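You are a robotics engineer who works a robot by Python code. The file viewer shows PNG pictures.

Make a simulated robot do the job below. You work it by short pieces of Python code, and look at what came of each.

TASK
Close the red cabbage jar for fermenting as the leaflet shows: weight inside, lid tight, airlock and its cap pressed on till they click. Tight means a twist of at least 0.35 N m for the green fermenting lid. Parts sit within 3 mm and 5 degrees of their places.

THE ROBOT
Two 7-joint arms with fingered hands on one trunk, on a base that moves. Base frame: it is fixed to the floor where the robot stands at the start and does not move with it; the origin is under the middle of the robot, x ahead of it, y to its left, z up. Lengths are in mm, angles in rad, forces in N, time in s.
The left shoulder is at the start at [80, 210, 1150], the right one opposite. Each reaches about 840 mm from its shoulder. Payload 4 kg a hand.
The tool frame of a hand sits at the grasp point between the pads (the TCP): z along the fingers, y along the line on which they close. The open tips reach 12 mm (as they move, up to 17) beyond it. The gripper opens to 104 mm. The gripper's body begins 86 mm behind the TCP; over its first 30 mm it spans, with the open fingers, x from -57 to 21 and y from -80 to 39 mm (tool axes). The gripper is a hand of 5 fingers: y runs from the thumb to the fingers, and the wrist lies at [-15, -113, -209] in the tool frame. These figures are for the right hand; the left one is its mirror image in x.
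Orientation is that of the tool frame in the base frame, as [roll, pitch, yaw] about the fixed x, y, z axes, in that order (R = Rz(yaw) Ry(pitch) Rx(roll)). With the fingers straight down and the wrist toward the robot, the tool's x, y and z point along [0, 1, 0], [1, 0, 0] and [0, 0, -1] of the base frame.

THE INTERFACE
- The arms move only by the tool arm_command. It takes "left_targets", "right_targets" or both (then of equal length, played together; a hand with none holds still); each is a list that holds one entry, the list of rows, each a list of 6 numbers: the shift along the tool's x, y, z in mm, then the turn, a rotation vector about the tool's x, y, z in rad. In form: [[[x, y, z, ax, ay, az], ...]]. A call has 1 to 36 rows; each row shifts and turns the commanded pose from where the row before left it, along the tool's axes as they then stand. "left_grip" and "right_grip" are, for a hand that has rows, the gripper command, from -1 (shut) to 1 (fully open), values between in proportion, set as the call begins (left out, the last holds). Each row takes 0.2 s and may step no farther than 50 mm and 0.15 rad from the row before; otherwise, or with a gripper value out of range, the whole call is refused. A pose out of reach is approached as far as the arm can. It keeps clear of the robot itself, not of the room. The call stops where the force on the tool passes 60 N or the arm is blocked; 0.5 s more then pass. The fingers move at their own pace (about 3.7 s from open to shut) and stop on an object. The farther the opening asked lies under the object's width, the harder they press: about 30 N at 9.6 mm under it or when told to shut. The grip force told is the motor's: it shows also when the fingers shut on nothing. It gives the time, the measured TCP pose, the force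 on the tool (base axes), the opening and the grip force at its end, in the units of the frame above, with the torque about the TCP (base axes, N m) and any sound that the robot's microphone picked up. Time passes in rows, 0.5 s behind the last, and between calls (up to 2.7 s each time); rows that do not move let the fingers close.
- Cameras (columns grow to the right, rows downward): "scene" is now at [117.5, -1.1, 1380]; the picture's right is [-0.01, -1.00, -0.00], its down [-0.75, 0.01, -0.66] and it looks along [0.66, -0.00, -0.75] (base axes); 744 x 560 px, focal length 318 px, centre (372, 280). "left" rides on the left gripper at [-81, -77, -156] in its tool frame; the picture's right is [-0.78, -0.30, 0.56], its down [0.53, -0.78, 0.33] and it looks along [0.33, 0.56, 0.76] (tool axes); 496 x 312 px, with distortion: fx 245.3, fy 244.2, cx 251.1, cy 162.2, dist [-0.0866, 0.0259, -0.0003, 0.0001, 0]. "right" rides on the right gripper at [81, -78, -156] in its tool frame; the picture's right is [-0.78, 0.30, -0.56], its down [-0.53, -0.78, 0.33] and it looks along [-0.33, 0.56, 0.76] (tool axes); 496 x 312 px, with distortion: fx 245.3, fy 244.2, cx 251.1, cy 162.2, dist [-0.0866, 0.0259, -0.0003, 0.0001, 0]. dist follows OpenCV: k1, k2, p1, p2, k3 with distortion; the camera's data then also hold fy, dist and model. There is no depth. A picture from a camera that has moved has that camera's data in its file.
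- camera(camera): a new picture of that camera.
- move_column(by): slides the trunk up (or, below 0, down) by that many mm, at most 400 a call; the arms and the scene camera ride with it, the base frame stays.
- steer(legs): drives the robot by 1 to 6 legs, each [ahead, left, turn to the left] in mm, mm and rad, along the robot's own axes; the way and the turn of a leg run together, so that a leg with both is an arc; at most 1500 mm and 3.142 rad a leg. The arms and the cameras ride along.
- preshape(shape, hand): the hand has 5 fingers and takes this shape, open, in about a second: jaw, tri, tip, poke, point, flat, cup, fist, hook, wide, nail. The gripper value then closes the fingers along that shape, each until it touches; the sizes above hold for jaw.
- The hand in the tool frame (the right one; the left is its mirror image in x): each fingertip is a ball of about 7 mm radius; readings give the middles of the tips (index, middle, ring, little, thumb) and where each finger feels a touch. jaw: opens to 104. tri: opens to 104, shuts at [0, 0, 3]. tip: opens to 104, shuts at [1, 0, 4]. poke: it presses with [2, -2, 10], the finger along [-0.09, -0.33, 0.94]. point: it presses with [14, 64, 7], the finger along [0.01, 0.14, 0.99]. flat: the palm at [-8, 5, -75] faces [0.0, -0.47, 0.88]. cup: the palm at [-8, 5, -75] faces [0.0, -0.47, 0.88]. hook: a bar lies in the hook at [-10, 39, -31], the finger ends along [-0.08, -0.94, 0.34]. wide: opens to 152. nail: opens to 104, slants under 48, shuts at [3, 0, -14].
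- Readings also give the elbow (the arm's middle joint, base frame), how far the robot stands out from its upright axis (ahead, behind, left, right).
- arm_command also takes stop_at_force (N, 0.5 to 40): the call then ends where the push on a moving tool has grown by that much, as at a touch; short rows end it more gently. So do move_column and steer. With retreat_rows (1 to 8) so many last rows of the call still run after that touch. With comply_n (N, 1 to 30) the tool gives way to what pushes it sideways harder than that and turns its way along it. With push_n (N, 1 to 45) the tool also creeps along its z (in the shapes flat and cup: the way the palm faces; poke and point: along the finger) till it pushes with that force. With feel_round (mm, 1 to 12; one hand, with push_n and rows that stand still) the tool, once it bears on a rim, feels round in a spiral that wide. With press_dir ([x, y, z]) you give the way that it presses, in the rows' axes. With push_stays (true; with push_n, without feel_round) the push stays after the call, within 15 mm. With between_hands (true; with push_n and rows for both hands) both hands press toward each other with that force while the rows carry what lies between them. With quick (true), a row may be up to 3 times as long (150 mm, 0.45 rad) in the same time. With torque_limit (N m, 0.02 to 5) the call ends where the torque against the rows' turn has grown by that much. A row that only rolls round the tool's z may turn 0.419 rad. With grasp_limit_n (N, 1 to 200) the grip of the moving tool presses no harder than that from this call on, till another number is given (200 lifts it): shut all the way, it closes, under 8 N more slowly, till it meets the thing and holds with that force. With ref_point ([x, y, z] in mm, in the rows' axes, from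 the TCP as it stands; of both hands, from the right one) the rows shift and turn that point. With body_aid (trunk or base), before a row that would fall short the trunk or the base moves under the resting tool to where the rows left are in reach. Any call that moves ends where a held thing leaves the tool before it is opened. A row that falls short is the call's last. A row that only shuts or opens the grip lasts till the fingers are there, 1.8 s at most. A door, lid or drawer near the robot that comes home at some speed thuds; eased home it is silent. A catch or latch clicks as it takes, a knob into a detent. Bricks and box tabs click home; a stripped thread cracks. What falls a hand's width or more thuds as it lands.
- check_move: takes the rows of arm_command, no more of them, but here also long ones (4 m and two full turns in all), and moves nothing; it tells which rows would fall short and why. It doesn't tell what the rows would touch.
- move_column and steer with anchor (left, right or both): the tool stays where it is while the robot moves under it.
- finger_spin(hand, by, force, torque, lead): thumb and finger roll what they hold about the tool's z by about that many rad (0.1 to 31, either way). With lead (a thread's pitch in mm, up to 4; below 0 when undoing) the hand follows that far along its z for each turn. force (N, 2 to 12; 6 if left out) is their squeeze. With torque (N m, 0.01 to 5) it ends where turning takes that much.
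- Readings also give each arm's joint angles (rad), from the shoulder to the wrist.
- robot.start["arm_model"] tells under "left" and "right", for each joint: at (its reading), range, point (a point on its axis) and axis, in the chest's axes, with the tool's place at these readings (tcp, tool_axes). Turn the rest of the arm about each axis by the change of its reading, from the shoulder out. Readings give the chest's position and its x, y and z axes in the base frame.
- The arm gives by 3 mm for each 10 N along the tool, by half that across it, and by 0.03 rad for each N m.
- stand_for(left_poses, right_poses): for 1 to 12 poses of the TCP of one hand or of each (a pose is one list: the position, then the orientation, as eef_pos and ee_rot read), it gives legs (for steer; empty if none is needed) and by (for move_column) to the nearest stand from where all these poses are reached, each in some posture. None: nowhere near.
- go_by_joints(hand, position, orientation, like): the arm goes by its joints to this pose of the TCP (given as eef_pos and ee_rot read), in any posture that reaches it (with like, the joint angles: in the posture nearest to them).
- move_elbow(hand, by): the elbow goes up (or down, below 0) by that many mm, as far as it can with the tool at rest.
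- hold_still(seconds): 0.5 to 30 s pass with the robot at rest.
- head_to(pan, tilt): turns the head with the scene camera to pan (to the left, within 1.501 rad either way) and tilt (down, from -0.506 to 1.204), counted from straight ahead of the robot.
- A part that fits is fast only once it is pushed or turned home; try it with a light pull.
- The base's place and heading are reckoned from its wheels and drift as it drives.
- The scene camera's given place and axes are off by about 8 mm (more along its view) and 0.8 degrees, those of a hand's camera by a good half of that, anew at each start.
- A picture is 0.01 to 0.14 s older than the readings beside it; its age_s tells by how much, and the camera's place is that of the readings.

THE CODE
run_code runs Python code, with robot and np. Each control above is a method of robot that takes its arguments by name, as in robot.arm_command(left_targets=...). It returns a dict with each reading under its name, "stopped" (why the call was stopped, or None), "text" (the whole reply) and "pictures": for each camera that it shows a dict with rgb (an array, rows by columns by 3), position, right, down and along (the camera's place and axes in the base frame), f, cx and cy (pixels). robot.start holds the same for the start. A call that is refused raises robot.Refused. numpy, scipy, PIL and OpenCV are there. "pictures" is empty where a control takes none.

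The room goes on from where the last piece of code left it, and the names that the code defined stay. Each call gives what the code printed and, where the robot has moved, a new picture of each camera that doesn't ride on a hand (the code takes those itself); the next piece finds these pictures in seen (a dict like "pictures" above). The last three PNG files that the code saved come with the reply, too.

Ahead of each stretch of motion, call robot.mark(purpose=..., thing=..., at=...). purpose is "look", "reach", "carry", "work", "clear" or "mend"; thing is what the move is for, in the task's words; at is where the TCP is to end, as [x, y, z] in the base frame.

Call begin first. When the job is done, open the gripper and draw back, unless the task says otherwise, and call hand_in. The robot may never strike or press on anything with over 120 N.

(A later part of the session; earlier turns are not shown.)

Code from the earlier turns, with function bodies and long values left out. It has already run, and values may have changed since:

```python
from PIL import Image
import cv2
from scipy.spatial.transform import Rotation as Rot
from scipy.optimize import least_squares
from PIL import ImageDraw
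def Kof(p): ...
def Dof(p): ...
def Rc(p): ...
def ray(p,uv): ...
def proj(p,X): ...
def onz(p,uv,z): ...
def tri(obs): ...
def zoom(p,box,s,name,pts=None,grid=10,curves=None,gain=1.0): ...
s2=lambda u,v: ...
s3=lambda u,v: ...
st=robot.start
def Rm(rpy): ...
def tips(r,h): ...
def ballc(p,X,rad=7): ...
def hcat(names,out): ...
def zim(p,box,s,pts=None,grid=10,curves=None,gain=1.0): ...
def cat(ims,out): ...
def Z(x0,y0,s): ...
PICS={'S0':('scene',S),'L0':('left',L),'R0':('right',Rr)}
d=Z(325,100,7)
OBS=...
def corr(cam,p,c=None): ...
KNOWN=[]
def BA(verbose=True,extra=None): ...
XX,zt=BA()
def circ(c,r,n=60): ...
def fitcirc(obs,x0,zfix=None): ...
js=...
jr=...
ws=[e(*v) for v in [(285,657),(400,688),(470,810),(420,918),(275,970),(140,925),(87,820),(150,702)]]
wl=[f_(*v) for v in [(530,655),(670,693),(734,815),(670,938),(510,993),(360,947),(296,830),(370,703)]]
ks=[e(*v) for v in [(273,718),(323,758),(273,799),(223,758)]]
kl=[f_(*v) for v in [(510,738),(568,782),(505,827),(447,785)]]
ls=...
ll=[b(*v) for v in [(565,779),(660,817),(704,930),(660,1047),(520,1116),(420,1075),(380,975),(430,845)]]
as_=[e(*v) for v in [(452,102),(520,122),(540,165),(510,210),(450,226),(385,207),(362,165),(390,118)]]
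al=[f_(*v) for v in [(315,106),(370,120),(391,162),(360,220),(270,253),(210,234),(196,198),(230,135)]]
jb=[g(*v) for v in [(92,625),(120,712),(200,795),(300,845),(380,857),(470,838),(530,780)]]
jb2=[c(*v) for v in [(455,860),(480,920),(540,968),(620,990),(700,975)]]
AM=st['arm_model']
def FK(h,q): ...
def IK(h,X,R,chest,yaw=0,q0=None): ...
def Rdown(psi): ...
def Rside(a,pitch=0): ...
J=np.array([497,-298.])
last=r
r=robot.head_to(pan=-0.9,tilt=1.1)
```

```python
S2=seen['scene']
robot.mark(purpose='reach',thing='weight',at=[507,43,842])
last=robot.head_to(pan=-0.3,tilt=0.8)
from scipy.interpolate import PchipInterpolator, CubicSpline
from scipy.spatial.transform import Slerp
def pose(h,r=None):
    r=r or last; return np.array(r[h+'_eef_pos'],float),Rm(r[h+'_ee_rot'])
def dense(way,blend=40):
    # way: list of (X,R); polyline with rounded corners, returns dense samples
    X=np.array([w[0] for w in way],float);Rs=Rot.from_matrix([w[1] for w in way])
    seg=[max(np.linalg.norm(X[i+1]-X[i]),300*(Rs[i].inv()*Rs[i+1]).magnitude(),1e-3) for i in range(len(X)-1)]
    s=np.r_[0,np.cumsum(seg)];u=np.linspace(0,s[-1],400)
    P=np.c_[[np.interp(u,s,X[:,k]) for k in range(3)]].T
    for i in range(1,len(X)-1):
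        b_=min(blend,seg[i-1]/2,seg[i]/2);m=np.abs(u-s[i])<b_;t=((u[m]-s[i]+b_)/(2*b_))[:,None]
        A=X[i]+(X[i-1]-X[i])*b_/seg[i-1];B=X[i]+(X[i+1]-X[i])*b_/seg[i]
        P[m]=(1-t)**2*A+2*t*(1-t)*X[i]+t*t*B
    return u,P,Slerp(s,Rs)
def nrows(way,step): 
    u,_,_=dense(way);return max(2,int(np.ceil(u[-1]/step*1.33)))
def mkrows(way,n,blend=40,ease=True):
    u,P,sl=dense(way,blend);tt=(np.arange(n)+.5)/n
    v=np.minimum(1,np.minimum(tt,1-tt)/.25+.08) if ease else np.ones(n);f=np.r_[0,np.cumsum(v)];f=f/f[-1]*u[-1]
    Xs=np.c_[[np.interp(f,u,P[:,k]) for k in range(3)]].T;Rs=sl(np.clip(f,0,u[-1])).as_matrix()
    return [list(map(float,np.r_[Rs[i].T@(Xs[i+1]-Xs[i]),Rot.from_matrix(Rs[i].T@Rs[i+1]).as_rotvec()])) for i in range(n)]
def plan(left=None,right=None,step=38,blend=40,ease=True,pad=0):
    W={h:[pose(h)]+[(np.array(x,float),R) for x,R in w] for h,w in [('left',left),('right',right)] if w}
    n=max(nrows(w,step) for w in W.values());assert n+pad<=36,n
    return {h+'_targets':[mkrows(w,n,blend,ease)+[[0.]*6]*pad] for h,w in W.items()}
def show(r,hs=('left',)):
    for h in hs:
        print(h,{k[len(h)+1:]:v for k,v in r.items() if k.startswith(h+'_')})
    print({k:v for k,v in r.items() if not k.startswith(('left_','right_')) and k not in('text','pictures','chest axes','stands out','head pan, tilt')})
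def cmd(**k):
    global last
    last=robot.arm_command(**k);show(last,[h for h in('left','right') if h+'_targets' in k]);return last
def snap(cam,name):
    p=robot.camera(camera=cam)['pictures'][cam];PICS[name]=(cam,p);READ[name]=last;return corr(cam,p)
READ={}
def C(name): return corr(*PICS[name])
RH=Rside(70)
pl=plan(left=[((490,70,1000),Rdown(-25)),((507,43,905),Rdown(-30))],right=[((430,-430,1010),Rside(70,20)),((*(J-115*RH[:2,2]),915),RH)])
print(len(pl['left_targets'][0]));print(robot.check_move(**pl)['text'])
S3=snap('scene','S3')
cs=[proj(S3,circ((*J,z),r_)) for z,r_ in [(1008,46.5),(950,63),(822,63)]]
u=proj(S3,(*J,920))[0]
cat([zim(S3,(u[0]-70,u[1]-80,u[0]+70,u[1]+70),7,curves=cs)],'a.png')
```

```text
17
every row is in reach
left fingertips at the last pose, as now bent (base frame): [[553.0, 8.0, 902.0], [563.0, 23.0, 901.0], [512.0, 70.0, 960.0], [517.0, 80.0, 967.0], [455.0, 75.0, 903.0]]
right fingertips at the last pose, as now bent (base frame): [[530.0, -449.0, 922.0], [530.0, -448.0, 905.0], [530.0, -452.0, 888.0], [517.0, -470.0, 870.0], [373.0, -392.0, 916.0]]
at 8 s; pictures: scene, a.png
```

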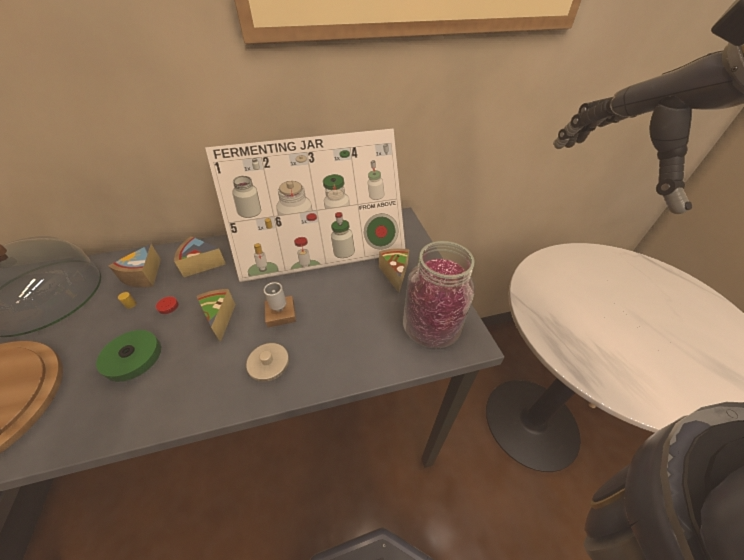

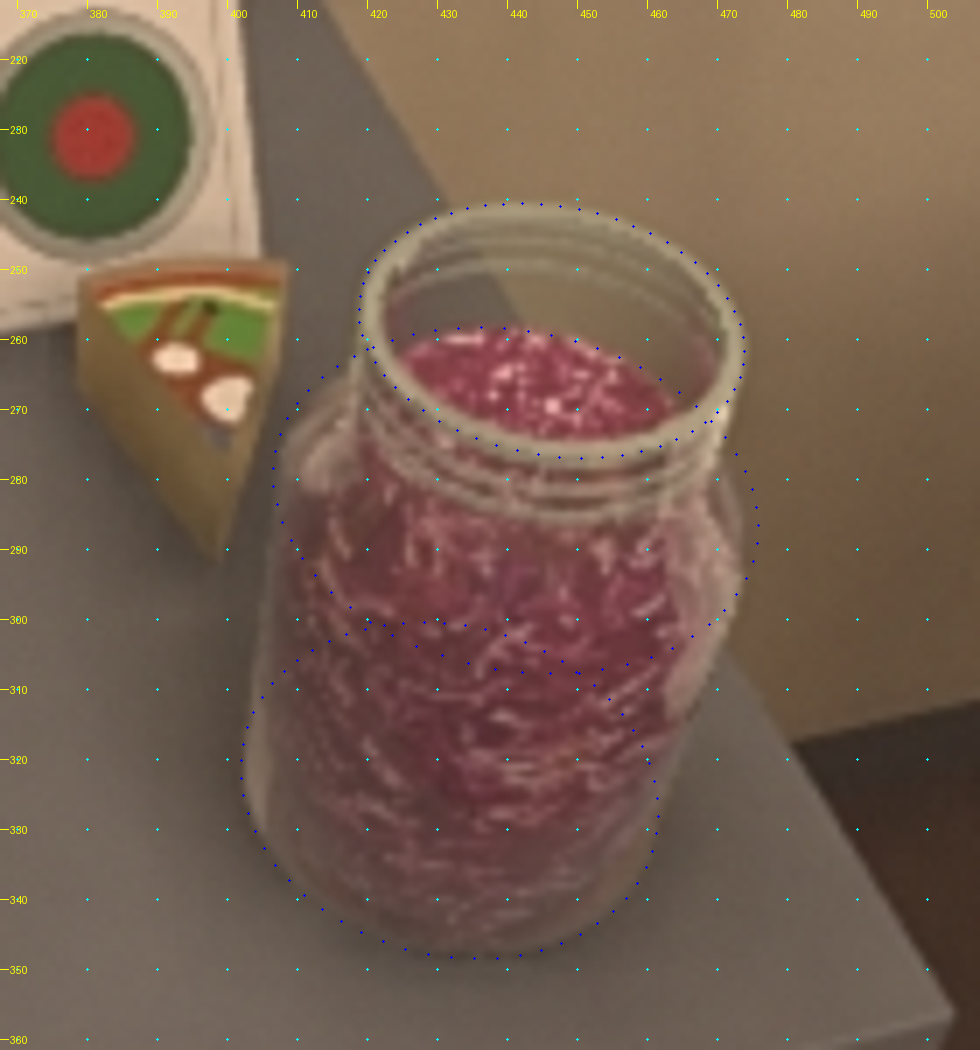

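```python
gv=lambda w,m=104:float(np.clip(-1+2*w/m,-1,1))
robot.mark(purpose='reach',thing='weight (left hand) and red cabbage jar (right hand)',at=[507,43,842])
cmd(**pl,left_grip=gv(50))
L4=snap('left','L4');R4=snap('right','R4');S4=snap('scene','S4')
W=XX['knob']
cat([zim(L4,(0,0,496,312),3,grid=20,curves=[proj(L4,circ(W,10)),proj(L4,circ((W[0],W[1],829),39))])],'a.png')
cat([zim(R4,(0,0,496,312),3,grid=20,gain=1.2,curves=[proj(R4,circ((*J,z),r_)) for z,r_ in [(1008,46.5),(943,63),(822,63)]])],'b.png')
```

```text
left {'eef_pos': [506.7, 45.0, 904.7], 'ee_rot': [3.139, -0.003, 1.051], 'ft_force': [0.3, 0.4, -0.5], 'torque': [-0.02, 0.05, 0.02], 'opening': 49.9, 'finger_force': 0.1, 'shape': 'tri', 'fingertips': [[-8.1, 32.1, 3.5], [9.5, 32.5, 3.6], [25.2, -7.3, -55.0], [36.1, -7.2, -61.3], [0.0, -33.1, 2.8]], 'joint angles': [0.698, 1.292, -1.494, 1.85, 0.941, -1.189, 0.649], 'elbow': [301.2, 389.7, 1065.5]}
right {'eef_pos': [457.9, -409.0, 917.1], 'ee_rot': [2.457, -1.564, 1.9], 'ft_force': [-0.3, 0.2, 0.3], 'torque': [0.01, 0.0, 0.0], 'opening': 150.9, 'finger_force': 0.0, 'shape': 'wide', 'fingertips': [[6.5, 82.6, -14.6], [-11.3, 82.9, -13.2], [-28.3, 83.6, -17.0], [-46.8, 77.7, -38.6], [0.1, -84.1, -14.8]], 'joint angles': [1.438, 0.38, -0.522, 1.302, 1.752, -1.508, 0.058], 'elbow': [94.9, -324.9, 863.6]}
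{'stopped': None, 't': 12.4, "left joints allow a turn about the tool's z of": [3.142, -2.618], "right joints allow a turn about the tool's z of": [2.269, -1.222], 'trunk travel left (down, up)': [-525.0, 315.0], 'robot x, y, heading': [15.5, -20.4, -0.001], 'chest position': [16.3, -21.2, 1149.6], 'stops so far': 1}
at 12 s; pictures: scene, a.png, b.png
```

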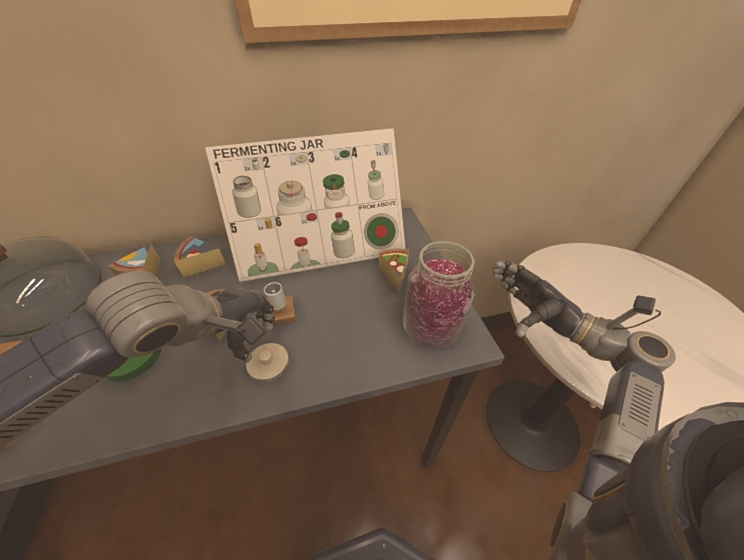

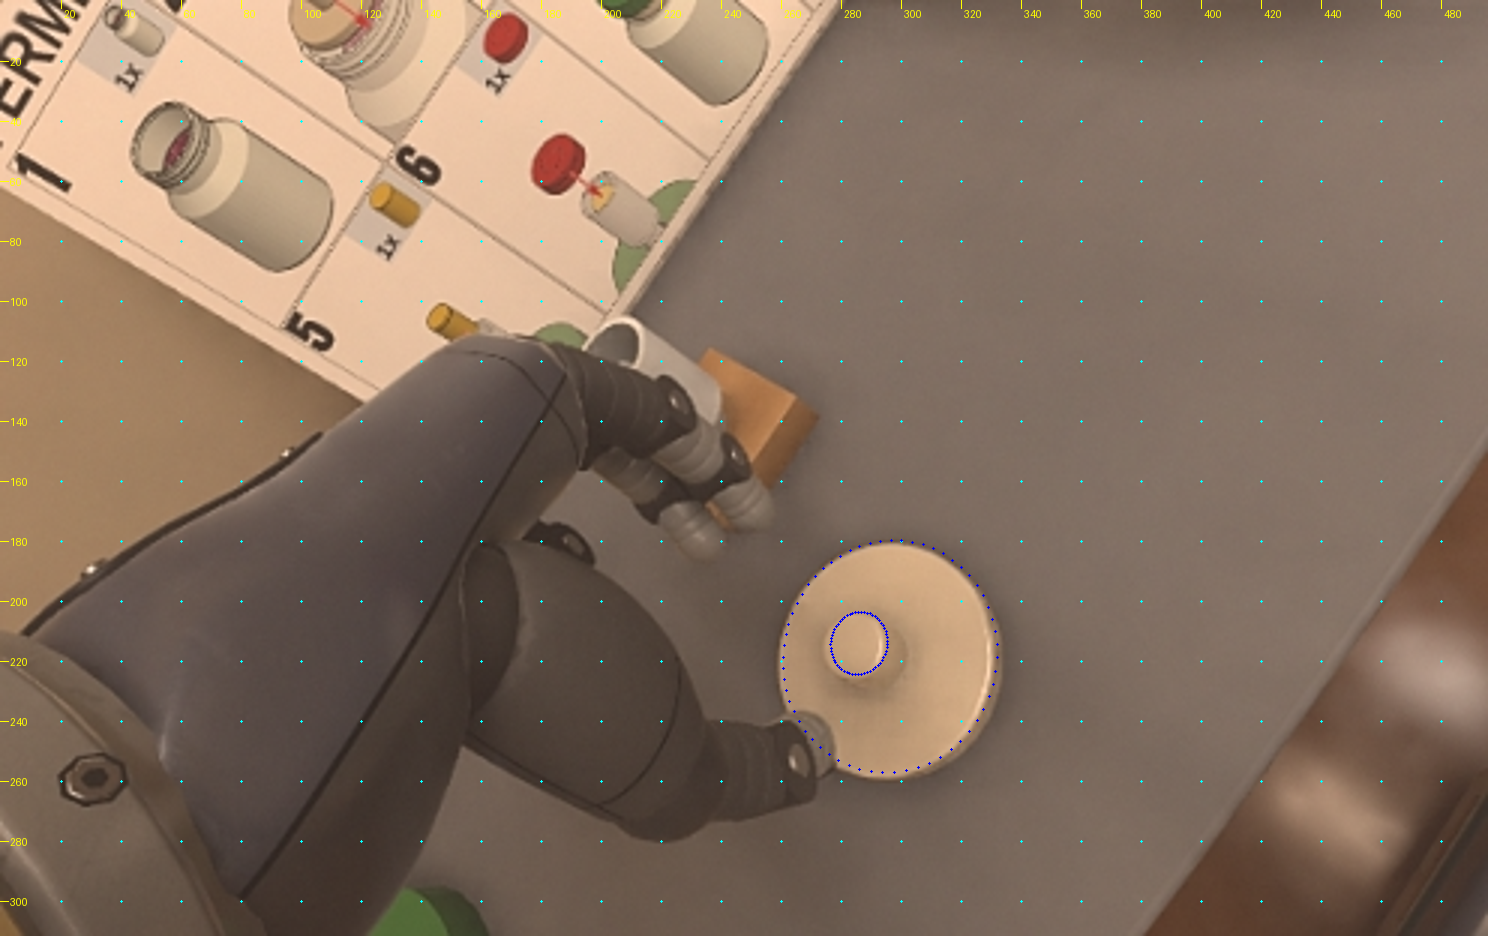

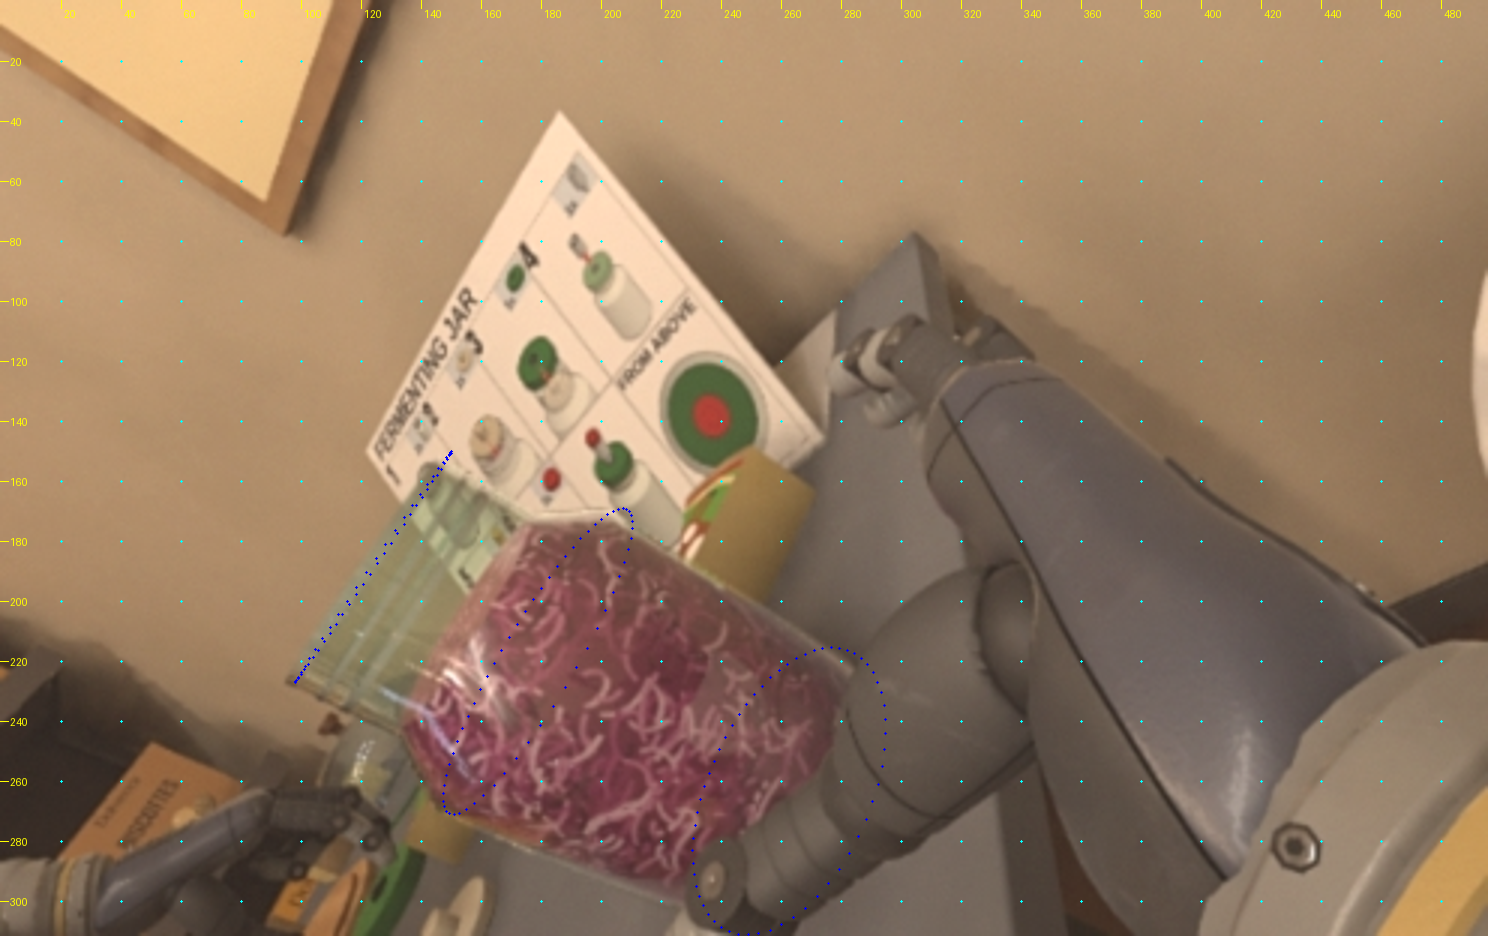

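```python
cat([zim(L4,(150,0,340,270),5,pts=proj(L4,list(XX.values())))],'a.png')
cat([zim(R4,(85,25,325,245),6,pts=proj(R4,list(XX.values())),gain=1.1)],'b.png')
cat([zim(S3,(195,120,425,390),5,pts=proj(S3,list(XX.values())))],'c.png')
```

```text
at 12 s; pictures: a.png, b.png, c.png
```

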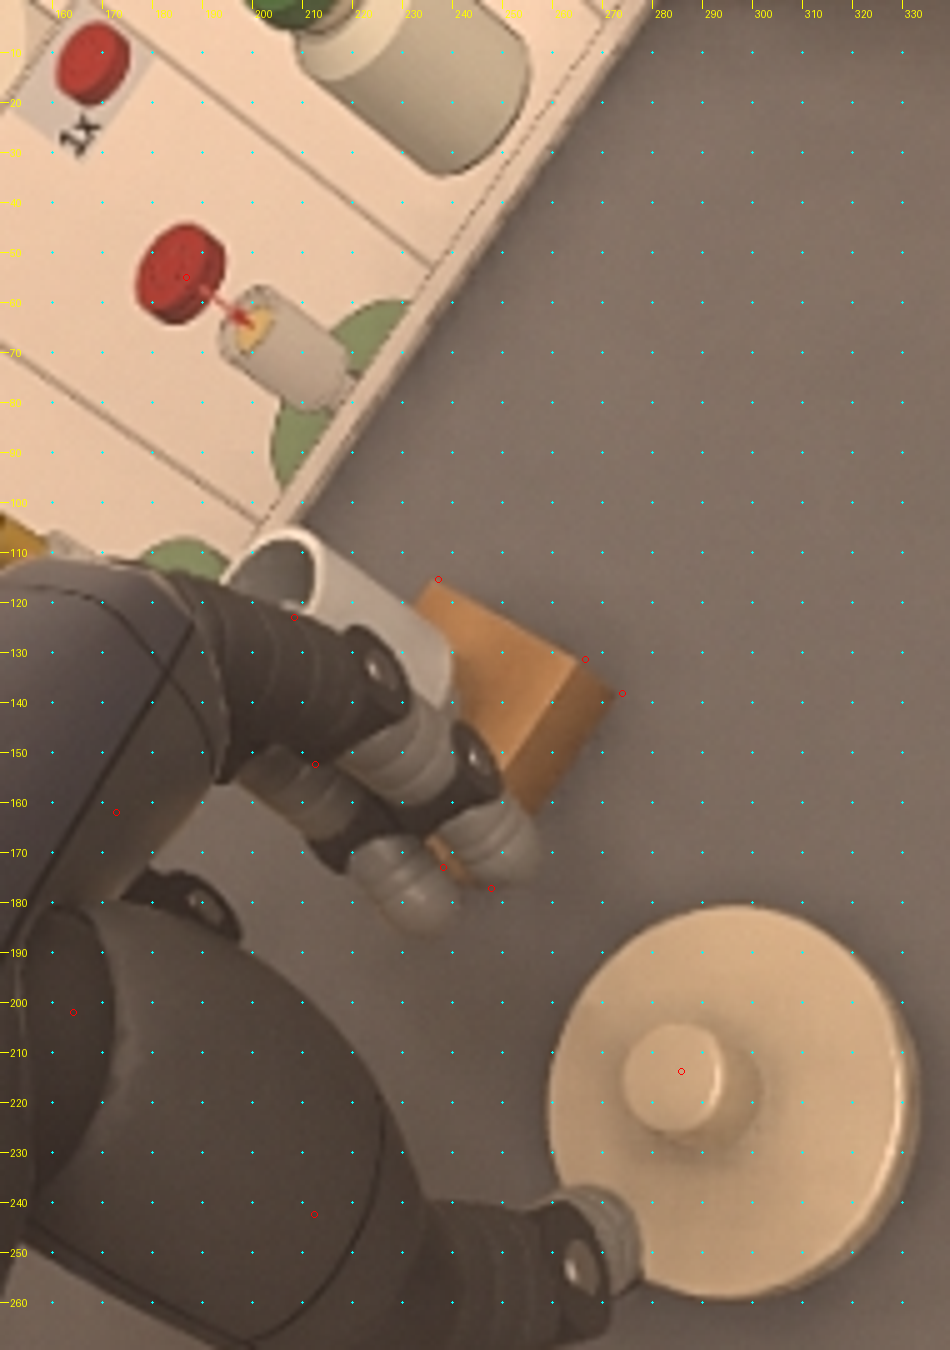

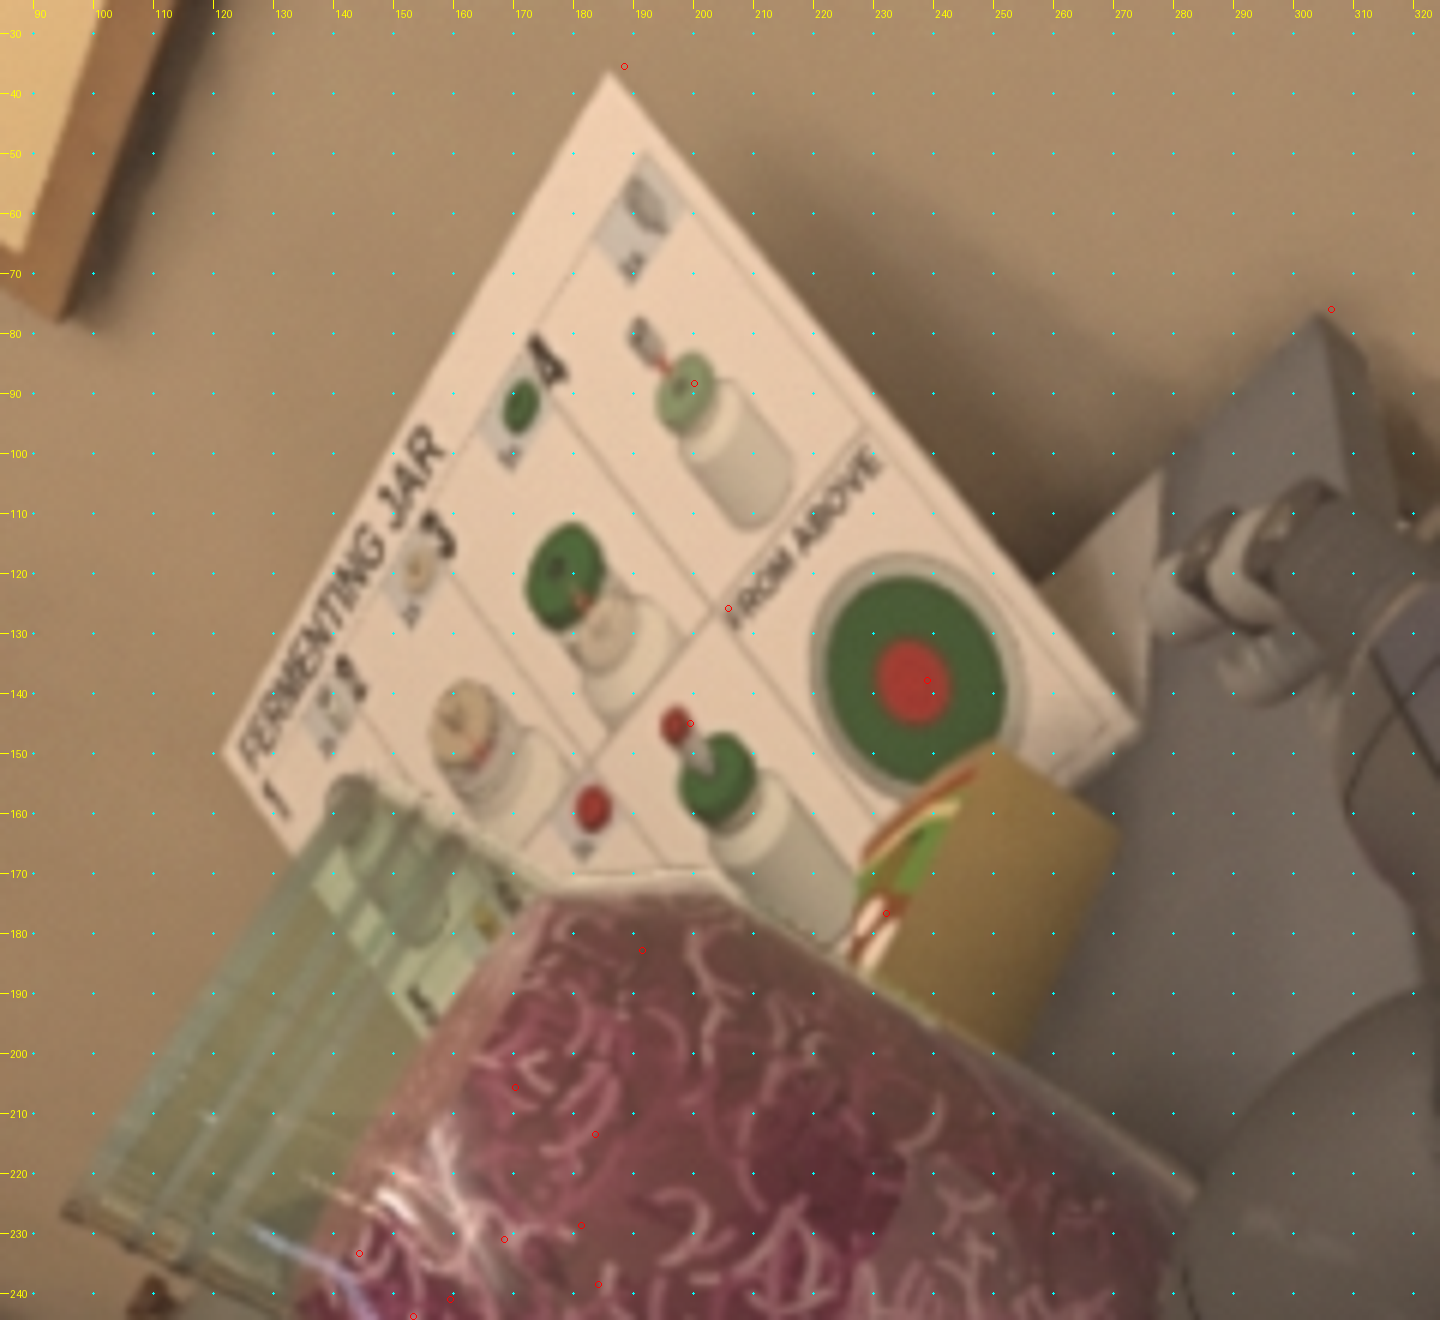

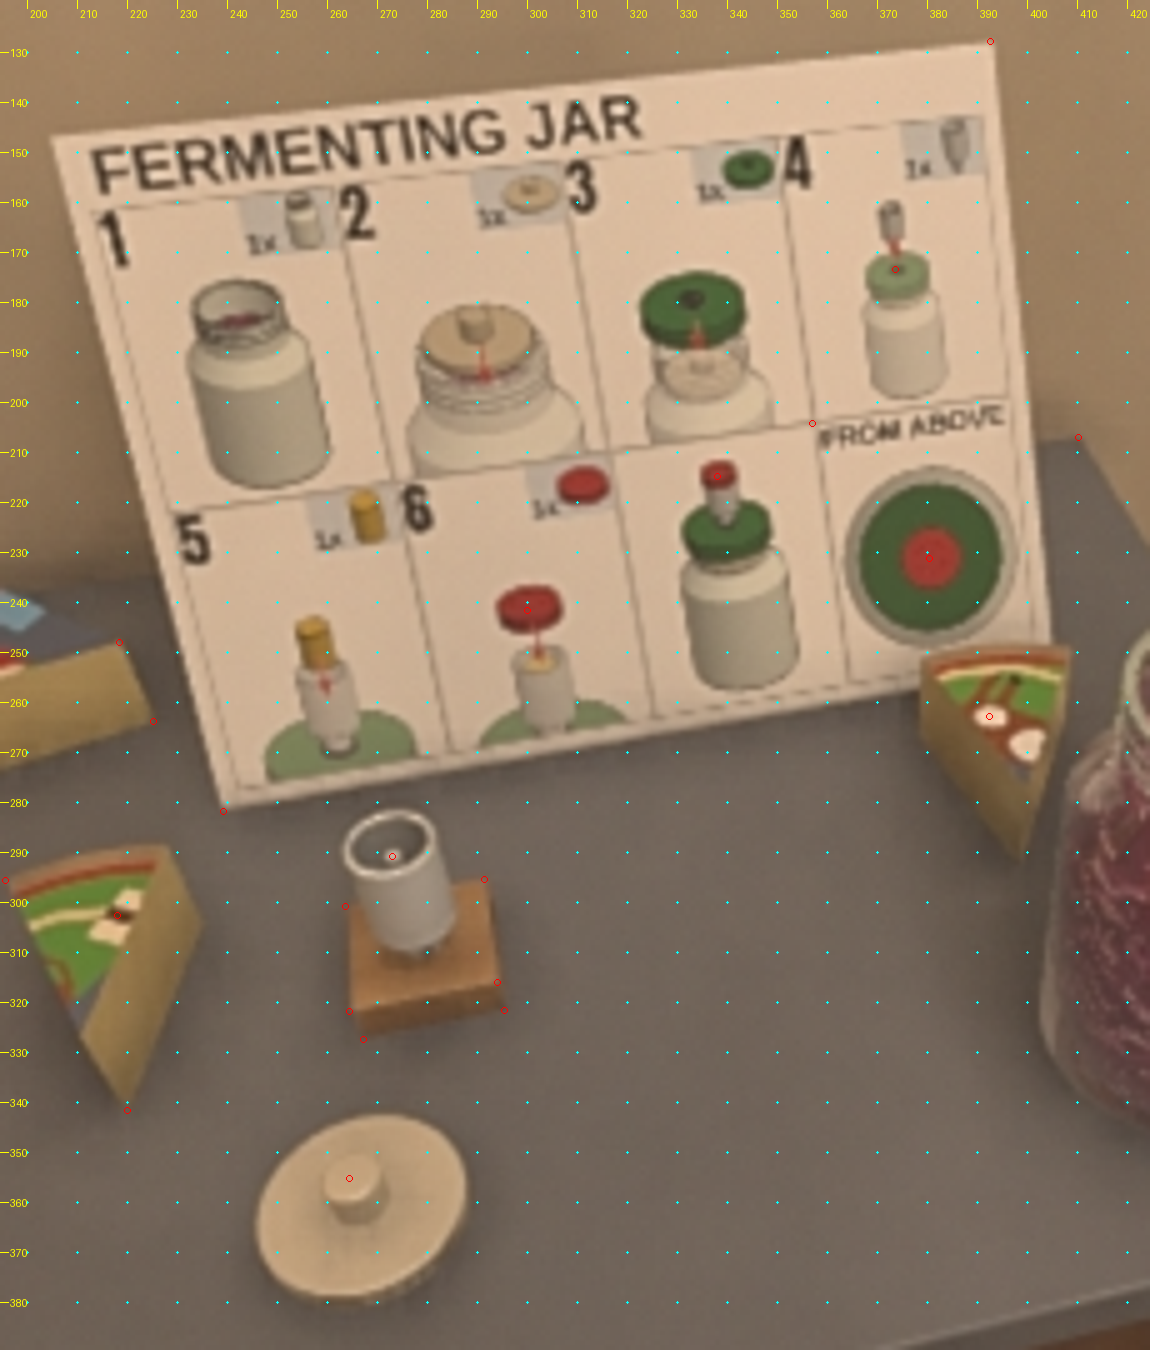

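```python
z1=Z(150,0,5);z2=Z(85,25,6);z3=Z(195,120,5)
for n,v in {'knob':(672,1077),'b2':(579,659),'b3':(431,579),'b2b*':(617,694),'l6':(180,273)}.items():OBS[n]['L4']=z1(*v)
for n,v in {'lTR':(609,69),'l4':(680,386),'lx':(713,609),'fa':(912,682),'l7':(676,725),'tBR*':(1317,311),'egg':(871,915)}.items():OBS[n]['R4']=z2(*v)
for n,v in {'lTR':(993,41),'l4':(896,269),'lx':(814,424),'fa':(931,557),'l7':(718,475),'tBR*':(1079,439),'egg':(990,717),'l6':(529,609),'pipe':(393,857),'knob':(351,1178),'b2':(499,983),'b3':(486,879),'lBL*':(224,811)}.items():OBS[n]['S3']=z3(*v)
OBS['l6i']={'L4':z1(93,63),'R4':z2(593,808),'S3':z3(583,485),'S0':d(612,631)}
OBS['lTL']={'R4':z2(220,754),'S3':z3(49,137),'S0':d(35,49)}
t4=tips(last,'left');KNOWN+= [('L4',t4[0],z1(503,848),1.2),('L4',t4[1],z1(422,897),1.2)]
XX,zt=BA()
Sc,Lc,Rrc,L4,R4,S3=[C(k) for k in ['S0','L0','R0','L4','R4','S3']]
w4=[z1(*v) for v in [(735,905),(850,950),(905,1090),(860,1240),(730,1299),(560,1175),(548,1100),(600,962)]]
k4=[z1(*v) for v in [(675,1023),(722,1075),(672,1131),(622,1078)]]
print('weight',fitcirc([(Sc,ws),(Lc,wl),(L4,w4)],[510,40,825,40]))
print('knob',fitcirc([(Sc,ks),(Lc,kl),(L4,k4)],[510,40,825,10]))
print('lid',fitcirc([(Sc,ls),(Lc,ll)],[610,300,825,50]))
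print('airlock',fitcirc([(Sc,as_),(Lc,al)],[628,6,900,18]))
print('jar rim',fitcirc([(Sc,js),(Rrc,jr)],[490,-300,1000,45]))
print('jar base',fitcirc([(Sc,jb),(Rrc,jb2)],[490,-300,810,60]))
def plane_view(p,c,w,h,s,name=None,gain=1.0,grid=10,marks=None):
    # resample picture on the vertical plane through c that faces the camera; x = mm to the right, y = height
    c=np.array(c,float);dv=c-p['position'];dv[2]=0;dv/=np.linalg.norm(dv);rt=np.array([dv[1],-dv[0],0])
    xs=(np.arange(2*w*s)+.5)/s-w;zs=c[2]+h-(np.arange(2*h*s)+.5)/s
    Xg,Zg=np.meshgrid(xs,zs);P=np.c_[c[0]+Xg.ravel()*rt[0],c[1]+Xg.ravel()*rt[1],Zg.ravel()]
    uv=proj(p,P).astype(np.float32).reshape(*Xg.shape,2)
    a=cv2.remap(np.clip(p['rgb']*float(gain),0,255).astype(np.uint8),uv[...,0],uv[...,1],cv2.INTER_CUBIC)
    im=Image.fromarray(a);dr=ImageDraw.Draw(im)
    for x in range(-(w//grid)*grid,w+1,grid):
        X=(x+w)*s;dr.text((X+2,2),str(x),fill='yellow')
        for z in range(int((c[2]-h)//grid+1)*grid,int(c[2]+h),grid):
            Y=(c[2]+h-z)*s;dr.ellipse([X-1,Y-1,X+1,Y+1],fill='red' if x==0 else 'cyan')
    for z in range(int((c[2]-h)//grid+1)*grid,int(c[2]+h),grid):dr.text((2,(c[2]+h-z)*s-5),str(z),fill='yellow')
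    print('plane right',rt.round(3),'cam',np.round(p['position']),'dist',np.linalg.norm((c-p['position'])[:2]).round())
    return im
cat([plane_view(R4,(*J,960),80,70,7,gain=1.2)],'a.png')
```

```text
c1a [845.3 367.8 869.8] [ 0.1 -0.1  0.   0.2]
c1b* [800.1 288.4 820.6] [-0.3  0.1  0.1 -0.3]
c2a* [809.7 222.4 820.8] [ 0.2  0.1 -0.2  0.1]
c2b* [829.2 123.5 820.7] [ 0.1  0.  -0.1  0. ]
c2c [829.2 123.3 873. ] [-0.   0.1 -0.  -0.1]
c3a [679.6 165.5 873.2] [ 0.2 -0.3  0.   0.3]
c3b* [586.8 132.7 820.4] [ 0.2 -0.8  0.2  0.7]
c3c [644.4 120.  874.2] [-0.  0. -0. -0.]
float [753.9 328.4 849.3] [-0.1  0.1 -0.  -0.1]
cap [720.5 246.5 830.6] [ 0. -0.  0.  0.]
grom [603.2 297.8 840.9] [-0.   0.1  0.  -0.1]
lBL* [751.4  90.8 820.8] [ 0.3  0.1 -0.1 -0.1 -0.2  0.1]
knob [505.7  43.2 851.5] [-0.1 -0.  -0.   0.1  0.2 -0.4 -0.7  0.1]
pipe [621.8   6.6 895.7] [ 0.2  0.2 -0.  -0.  -0.   0.  -0.2 -0.1]
b1 [591.2  38.4 843.8] [ 0.  -0.1  0.   0.1]
b2 [590.7 -22.1 840.1] [-0.  -0.   0.  -0.1  0.   0.1  0.1  0.  -0.3 -0.1]
b3 [650.9 -24.5 840.6] [ 0.2  0.1  0.1 -0.2  0.2 -0.  -0.4 -0.1]
b4 [651.4  36.1 842.5] [-0.  0. -0. -0.]
b2b* [590.9 -21.4 820.9] [-0.1 -0.3  0.1  0.2  0.   0.3 -0.  -0.1]
b1b* [593.8  37.9 820.8] [ 0.2 -0.1 -0.1  0.2]
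fa [ 760.8 -271.   883.3] [ 0.2 -0.2 -0.1  0.   0.  -0.1 -0.2  0.3]
lTR [ 875.2 -335.9 1087.7] [ 0.3 -0.2 -0.1  0.1  0.   0.  -0.3  0.1]
l6 [775.3 -70.4 887.5] [ 0.2  0.1 -0.   0.  -0.  -0.7  0.1  0.2 -0.2  0.1]
l7 [ 793.7 -172.3  931.7] [ 0.2  0.  -0.  -0.2  0.1  0.  -0.1  0.1]
l4 [ 830.5 -274.5 1004.6] [ 0.1 -0.2 -0.1  0.   0.   0.  -0.1  0.1]
lx [ 799.9 -222.7  947.8] [ 0.4  0.1 -0.1 -0.2  0.1  0.2 -0.2 -0.2]
egg [ 649.6 -262.6  873.8] [ 0.2  0.1 -0.1 -0.1  0.  -0.1 -0.2  0. ]
tFR* [ 383.3 -400.3  820.1] [-0.  -0.6 -0.2  0.5]
tBR* [ 928.9 -427.   820.9] [ 0.3  0.2 -0.1 -0.3  0.2  0.1 -0.1 -0.2]
l6i [ 799.3 -107.4  935.1] [-0.2 -0.2  0.2  0.  -0.2  0.3  0.2  0.1]
lTL [ 894.4   82.5 1088. ] [-0.  -0.2 -0.2  0.   0.2  0.1]
known S0 [1.128 0.391]
known S0 [1.172 1.61 ]
known S0 [ 0.532 -0.444]
known S0 [1.152 0.642]
known S0 [-0.691 -0.011]
known L0 [-0.431  1.555]
known L0 [-0.089  1.049]
known L0 [0.022 1.661]
known L0 [-1.267 -0.797]
known R0 [ 0.277 -0.14 ]
known R0 [-0.621  0.673]
known R0 [-0.378  0.159]
known R0 [-1.214 -2.588]
known L4 [-0.808 -1.113]
known L4 [-0.314 -0.69 ]
{'scene': (array([ 1. , -2.5, 20.3]), array([0.28, 0.24, 0.22])), 'left': (array([ 0.8,  0.9, -2.5]), array([ 0.04,  0.15, -0.08])), 'right': (array([-3.3, -0.8, -8.9]), array([0.34, 0.11, 0.13]))} table 820.6697188613168
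weight (array([505.054,  43.014, 835.022,  38.737]), np.float64(1.7723035224000299))
knob (array([505.643,  43.215, 851.641,  10.13 ]), np.float64(0.6958985673887916))
lid (array([603.411, 297.846, 837.918,  51.899]), np.float64(0.9502896041431654))
airlock (array([620.376,   6.929, 904.678,  18.501]), np.float64(0.7863975312148881))
jar rim (array([ 495.972, -296.791, 1010.703,   46.754]), np.float64(3.070607621542365))
jar base (array([ 496.895, -297.25 ,  825.812,   62.579]), np.float64(0.6809049873832436))
plane right [ 0.798 -0.602  0.   ] cam [ 324. -528. 1005.] dist 288.0
at 12 s; pictures: a.png
```

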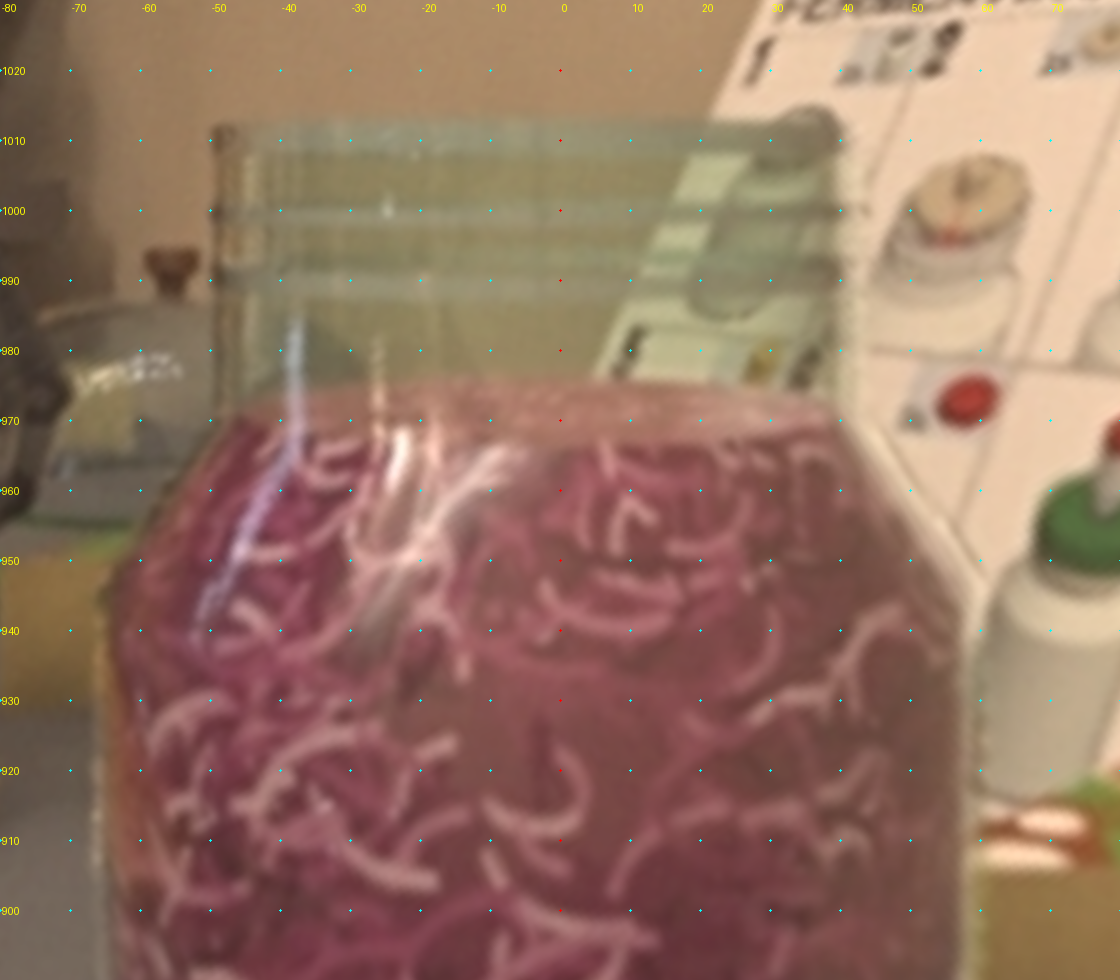

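```python
J=np.array([494.5,-295.5])
robot.mark(purpose='reach',thing='weight (left hand) and red cabbage jar (right hand)',at=[505.6,43.0,848])
cmd(**plan(left=[((505.4,42.8,848),Rdown(-30))],right=[((*(J-4*RH[:2,2]),917),RH)],step=16,pad=1))
L5=snap('left','L5');R5=snap('right','R5');S5=snap('scene','S5')
cat([zim(L5,(170,100,370,300),5)],'a.png')
cat([zim(R5,(0,0,496,312),3,grid=20,gain=1.2)],'b.png')
cat([zim(S5,(380,220,580,400),6,gain=1.3)],'c.png')
```

```text
left {'eef_pos': [506.7, 42.5, 846.2], 'ee_rot': [-3.139, -0.004, 1.043], 'ft_force': [-0.5, -0.8, -0.9], 'torque': [0.01, 0.03, 0.0], 'opening': 49.9, 'finger_force': 0.0, 'shape': 'tri', 'fingertips': [[-8.1, 32.1, 3.5], [9.5, 32.5, 3.6], [25.2, -7.3, -55.0], [36.1, -7.2, -61.3], [0.0, -33.1, 2.8]], 'joint angles': [0.716, 1.18, -1.616, 1.803, 0.806, -1.08, 0.646], 'elbow': [291.7, 388.6, 1037.2]}
right {'eef_pos': [491.2, -296.8, 915.7], 'ee_rot': [-0.994, -1.561, -0.919], 'ft_force': [-0.2, 0.0, 0.2], 'torque': [-0.03, -0.02, -0.02], 'opening': 150.9, 'finger_force': 0.1, 'shape': 'wide', 'fingertips': [[6.5, 82.6, -14.6], [-11.3, 82.9, -13.2], [-28.3, 83.6, -17.0], [-46.8, 77.7, -38.6], [0.1, -84.1, -14.8]], 'joint angles': [1.347, 0.148, -0.621, 1.559, 1.63, -1.307, 0.119], 'elbow': [90.3, -259.7, 848.9]}
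{'stopped': None, 't': 15.0, "left joints allow a turn about the tool's z of": [3.142, -2.443], "right joints allow a turn about the tool's z of": [2.793, -1.745], 'trunk travel left (down, up)': [-525.0, 315.0], 'robot x, y, heading': [15.5, -20.4, -0.001], 'chest position': [16.7, -21.2, 1149.3], 'stops so far': 1}
at 15 s; pictures: scene, a.png, b.png, c.png
```

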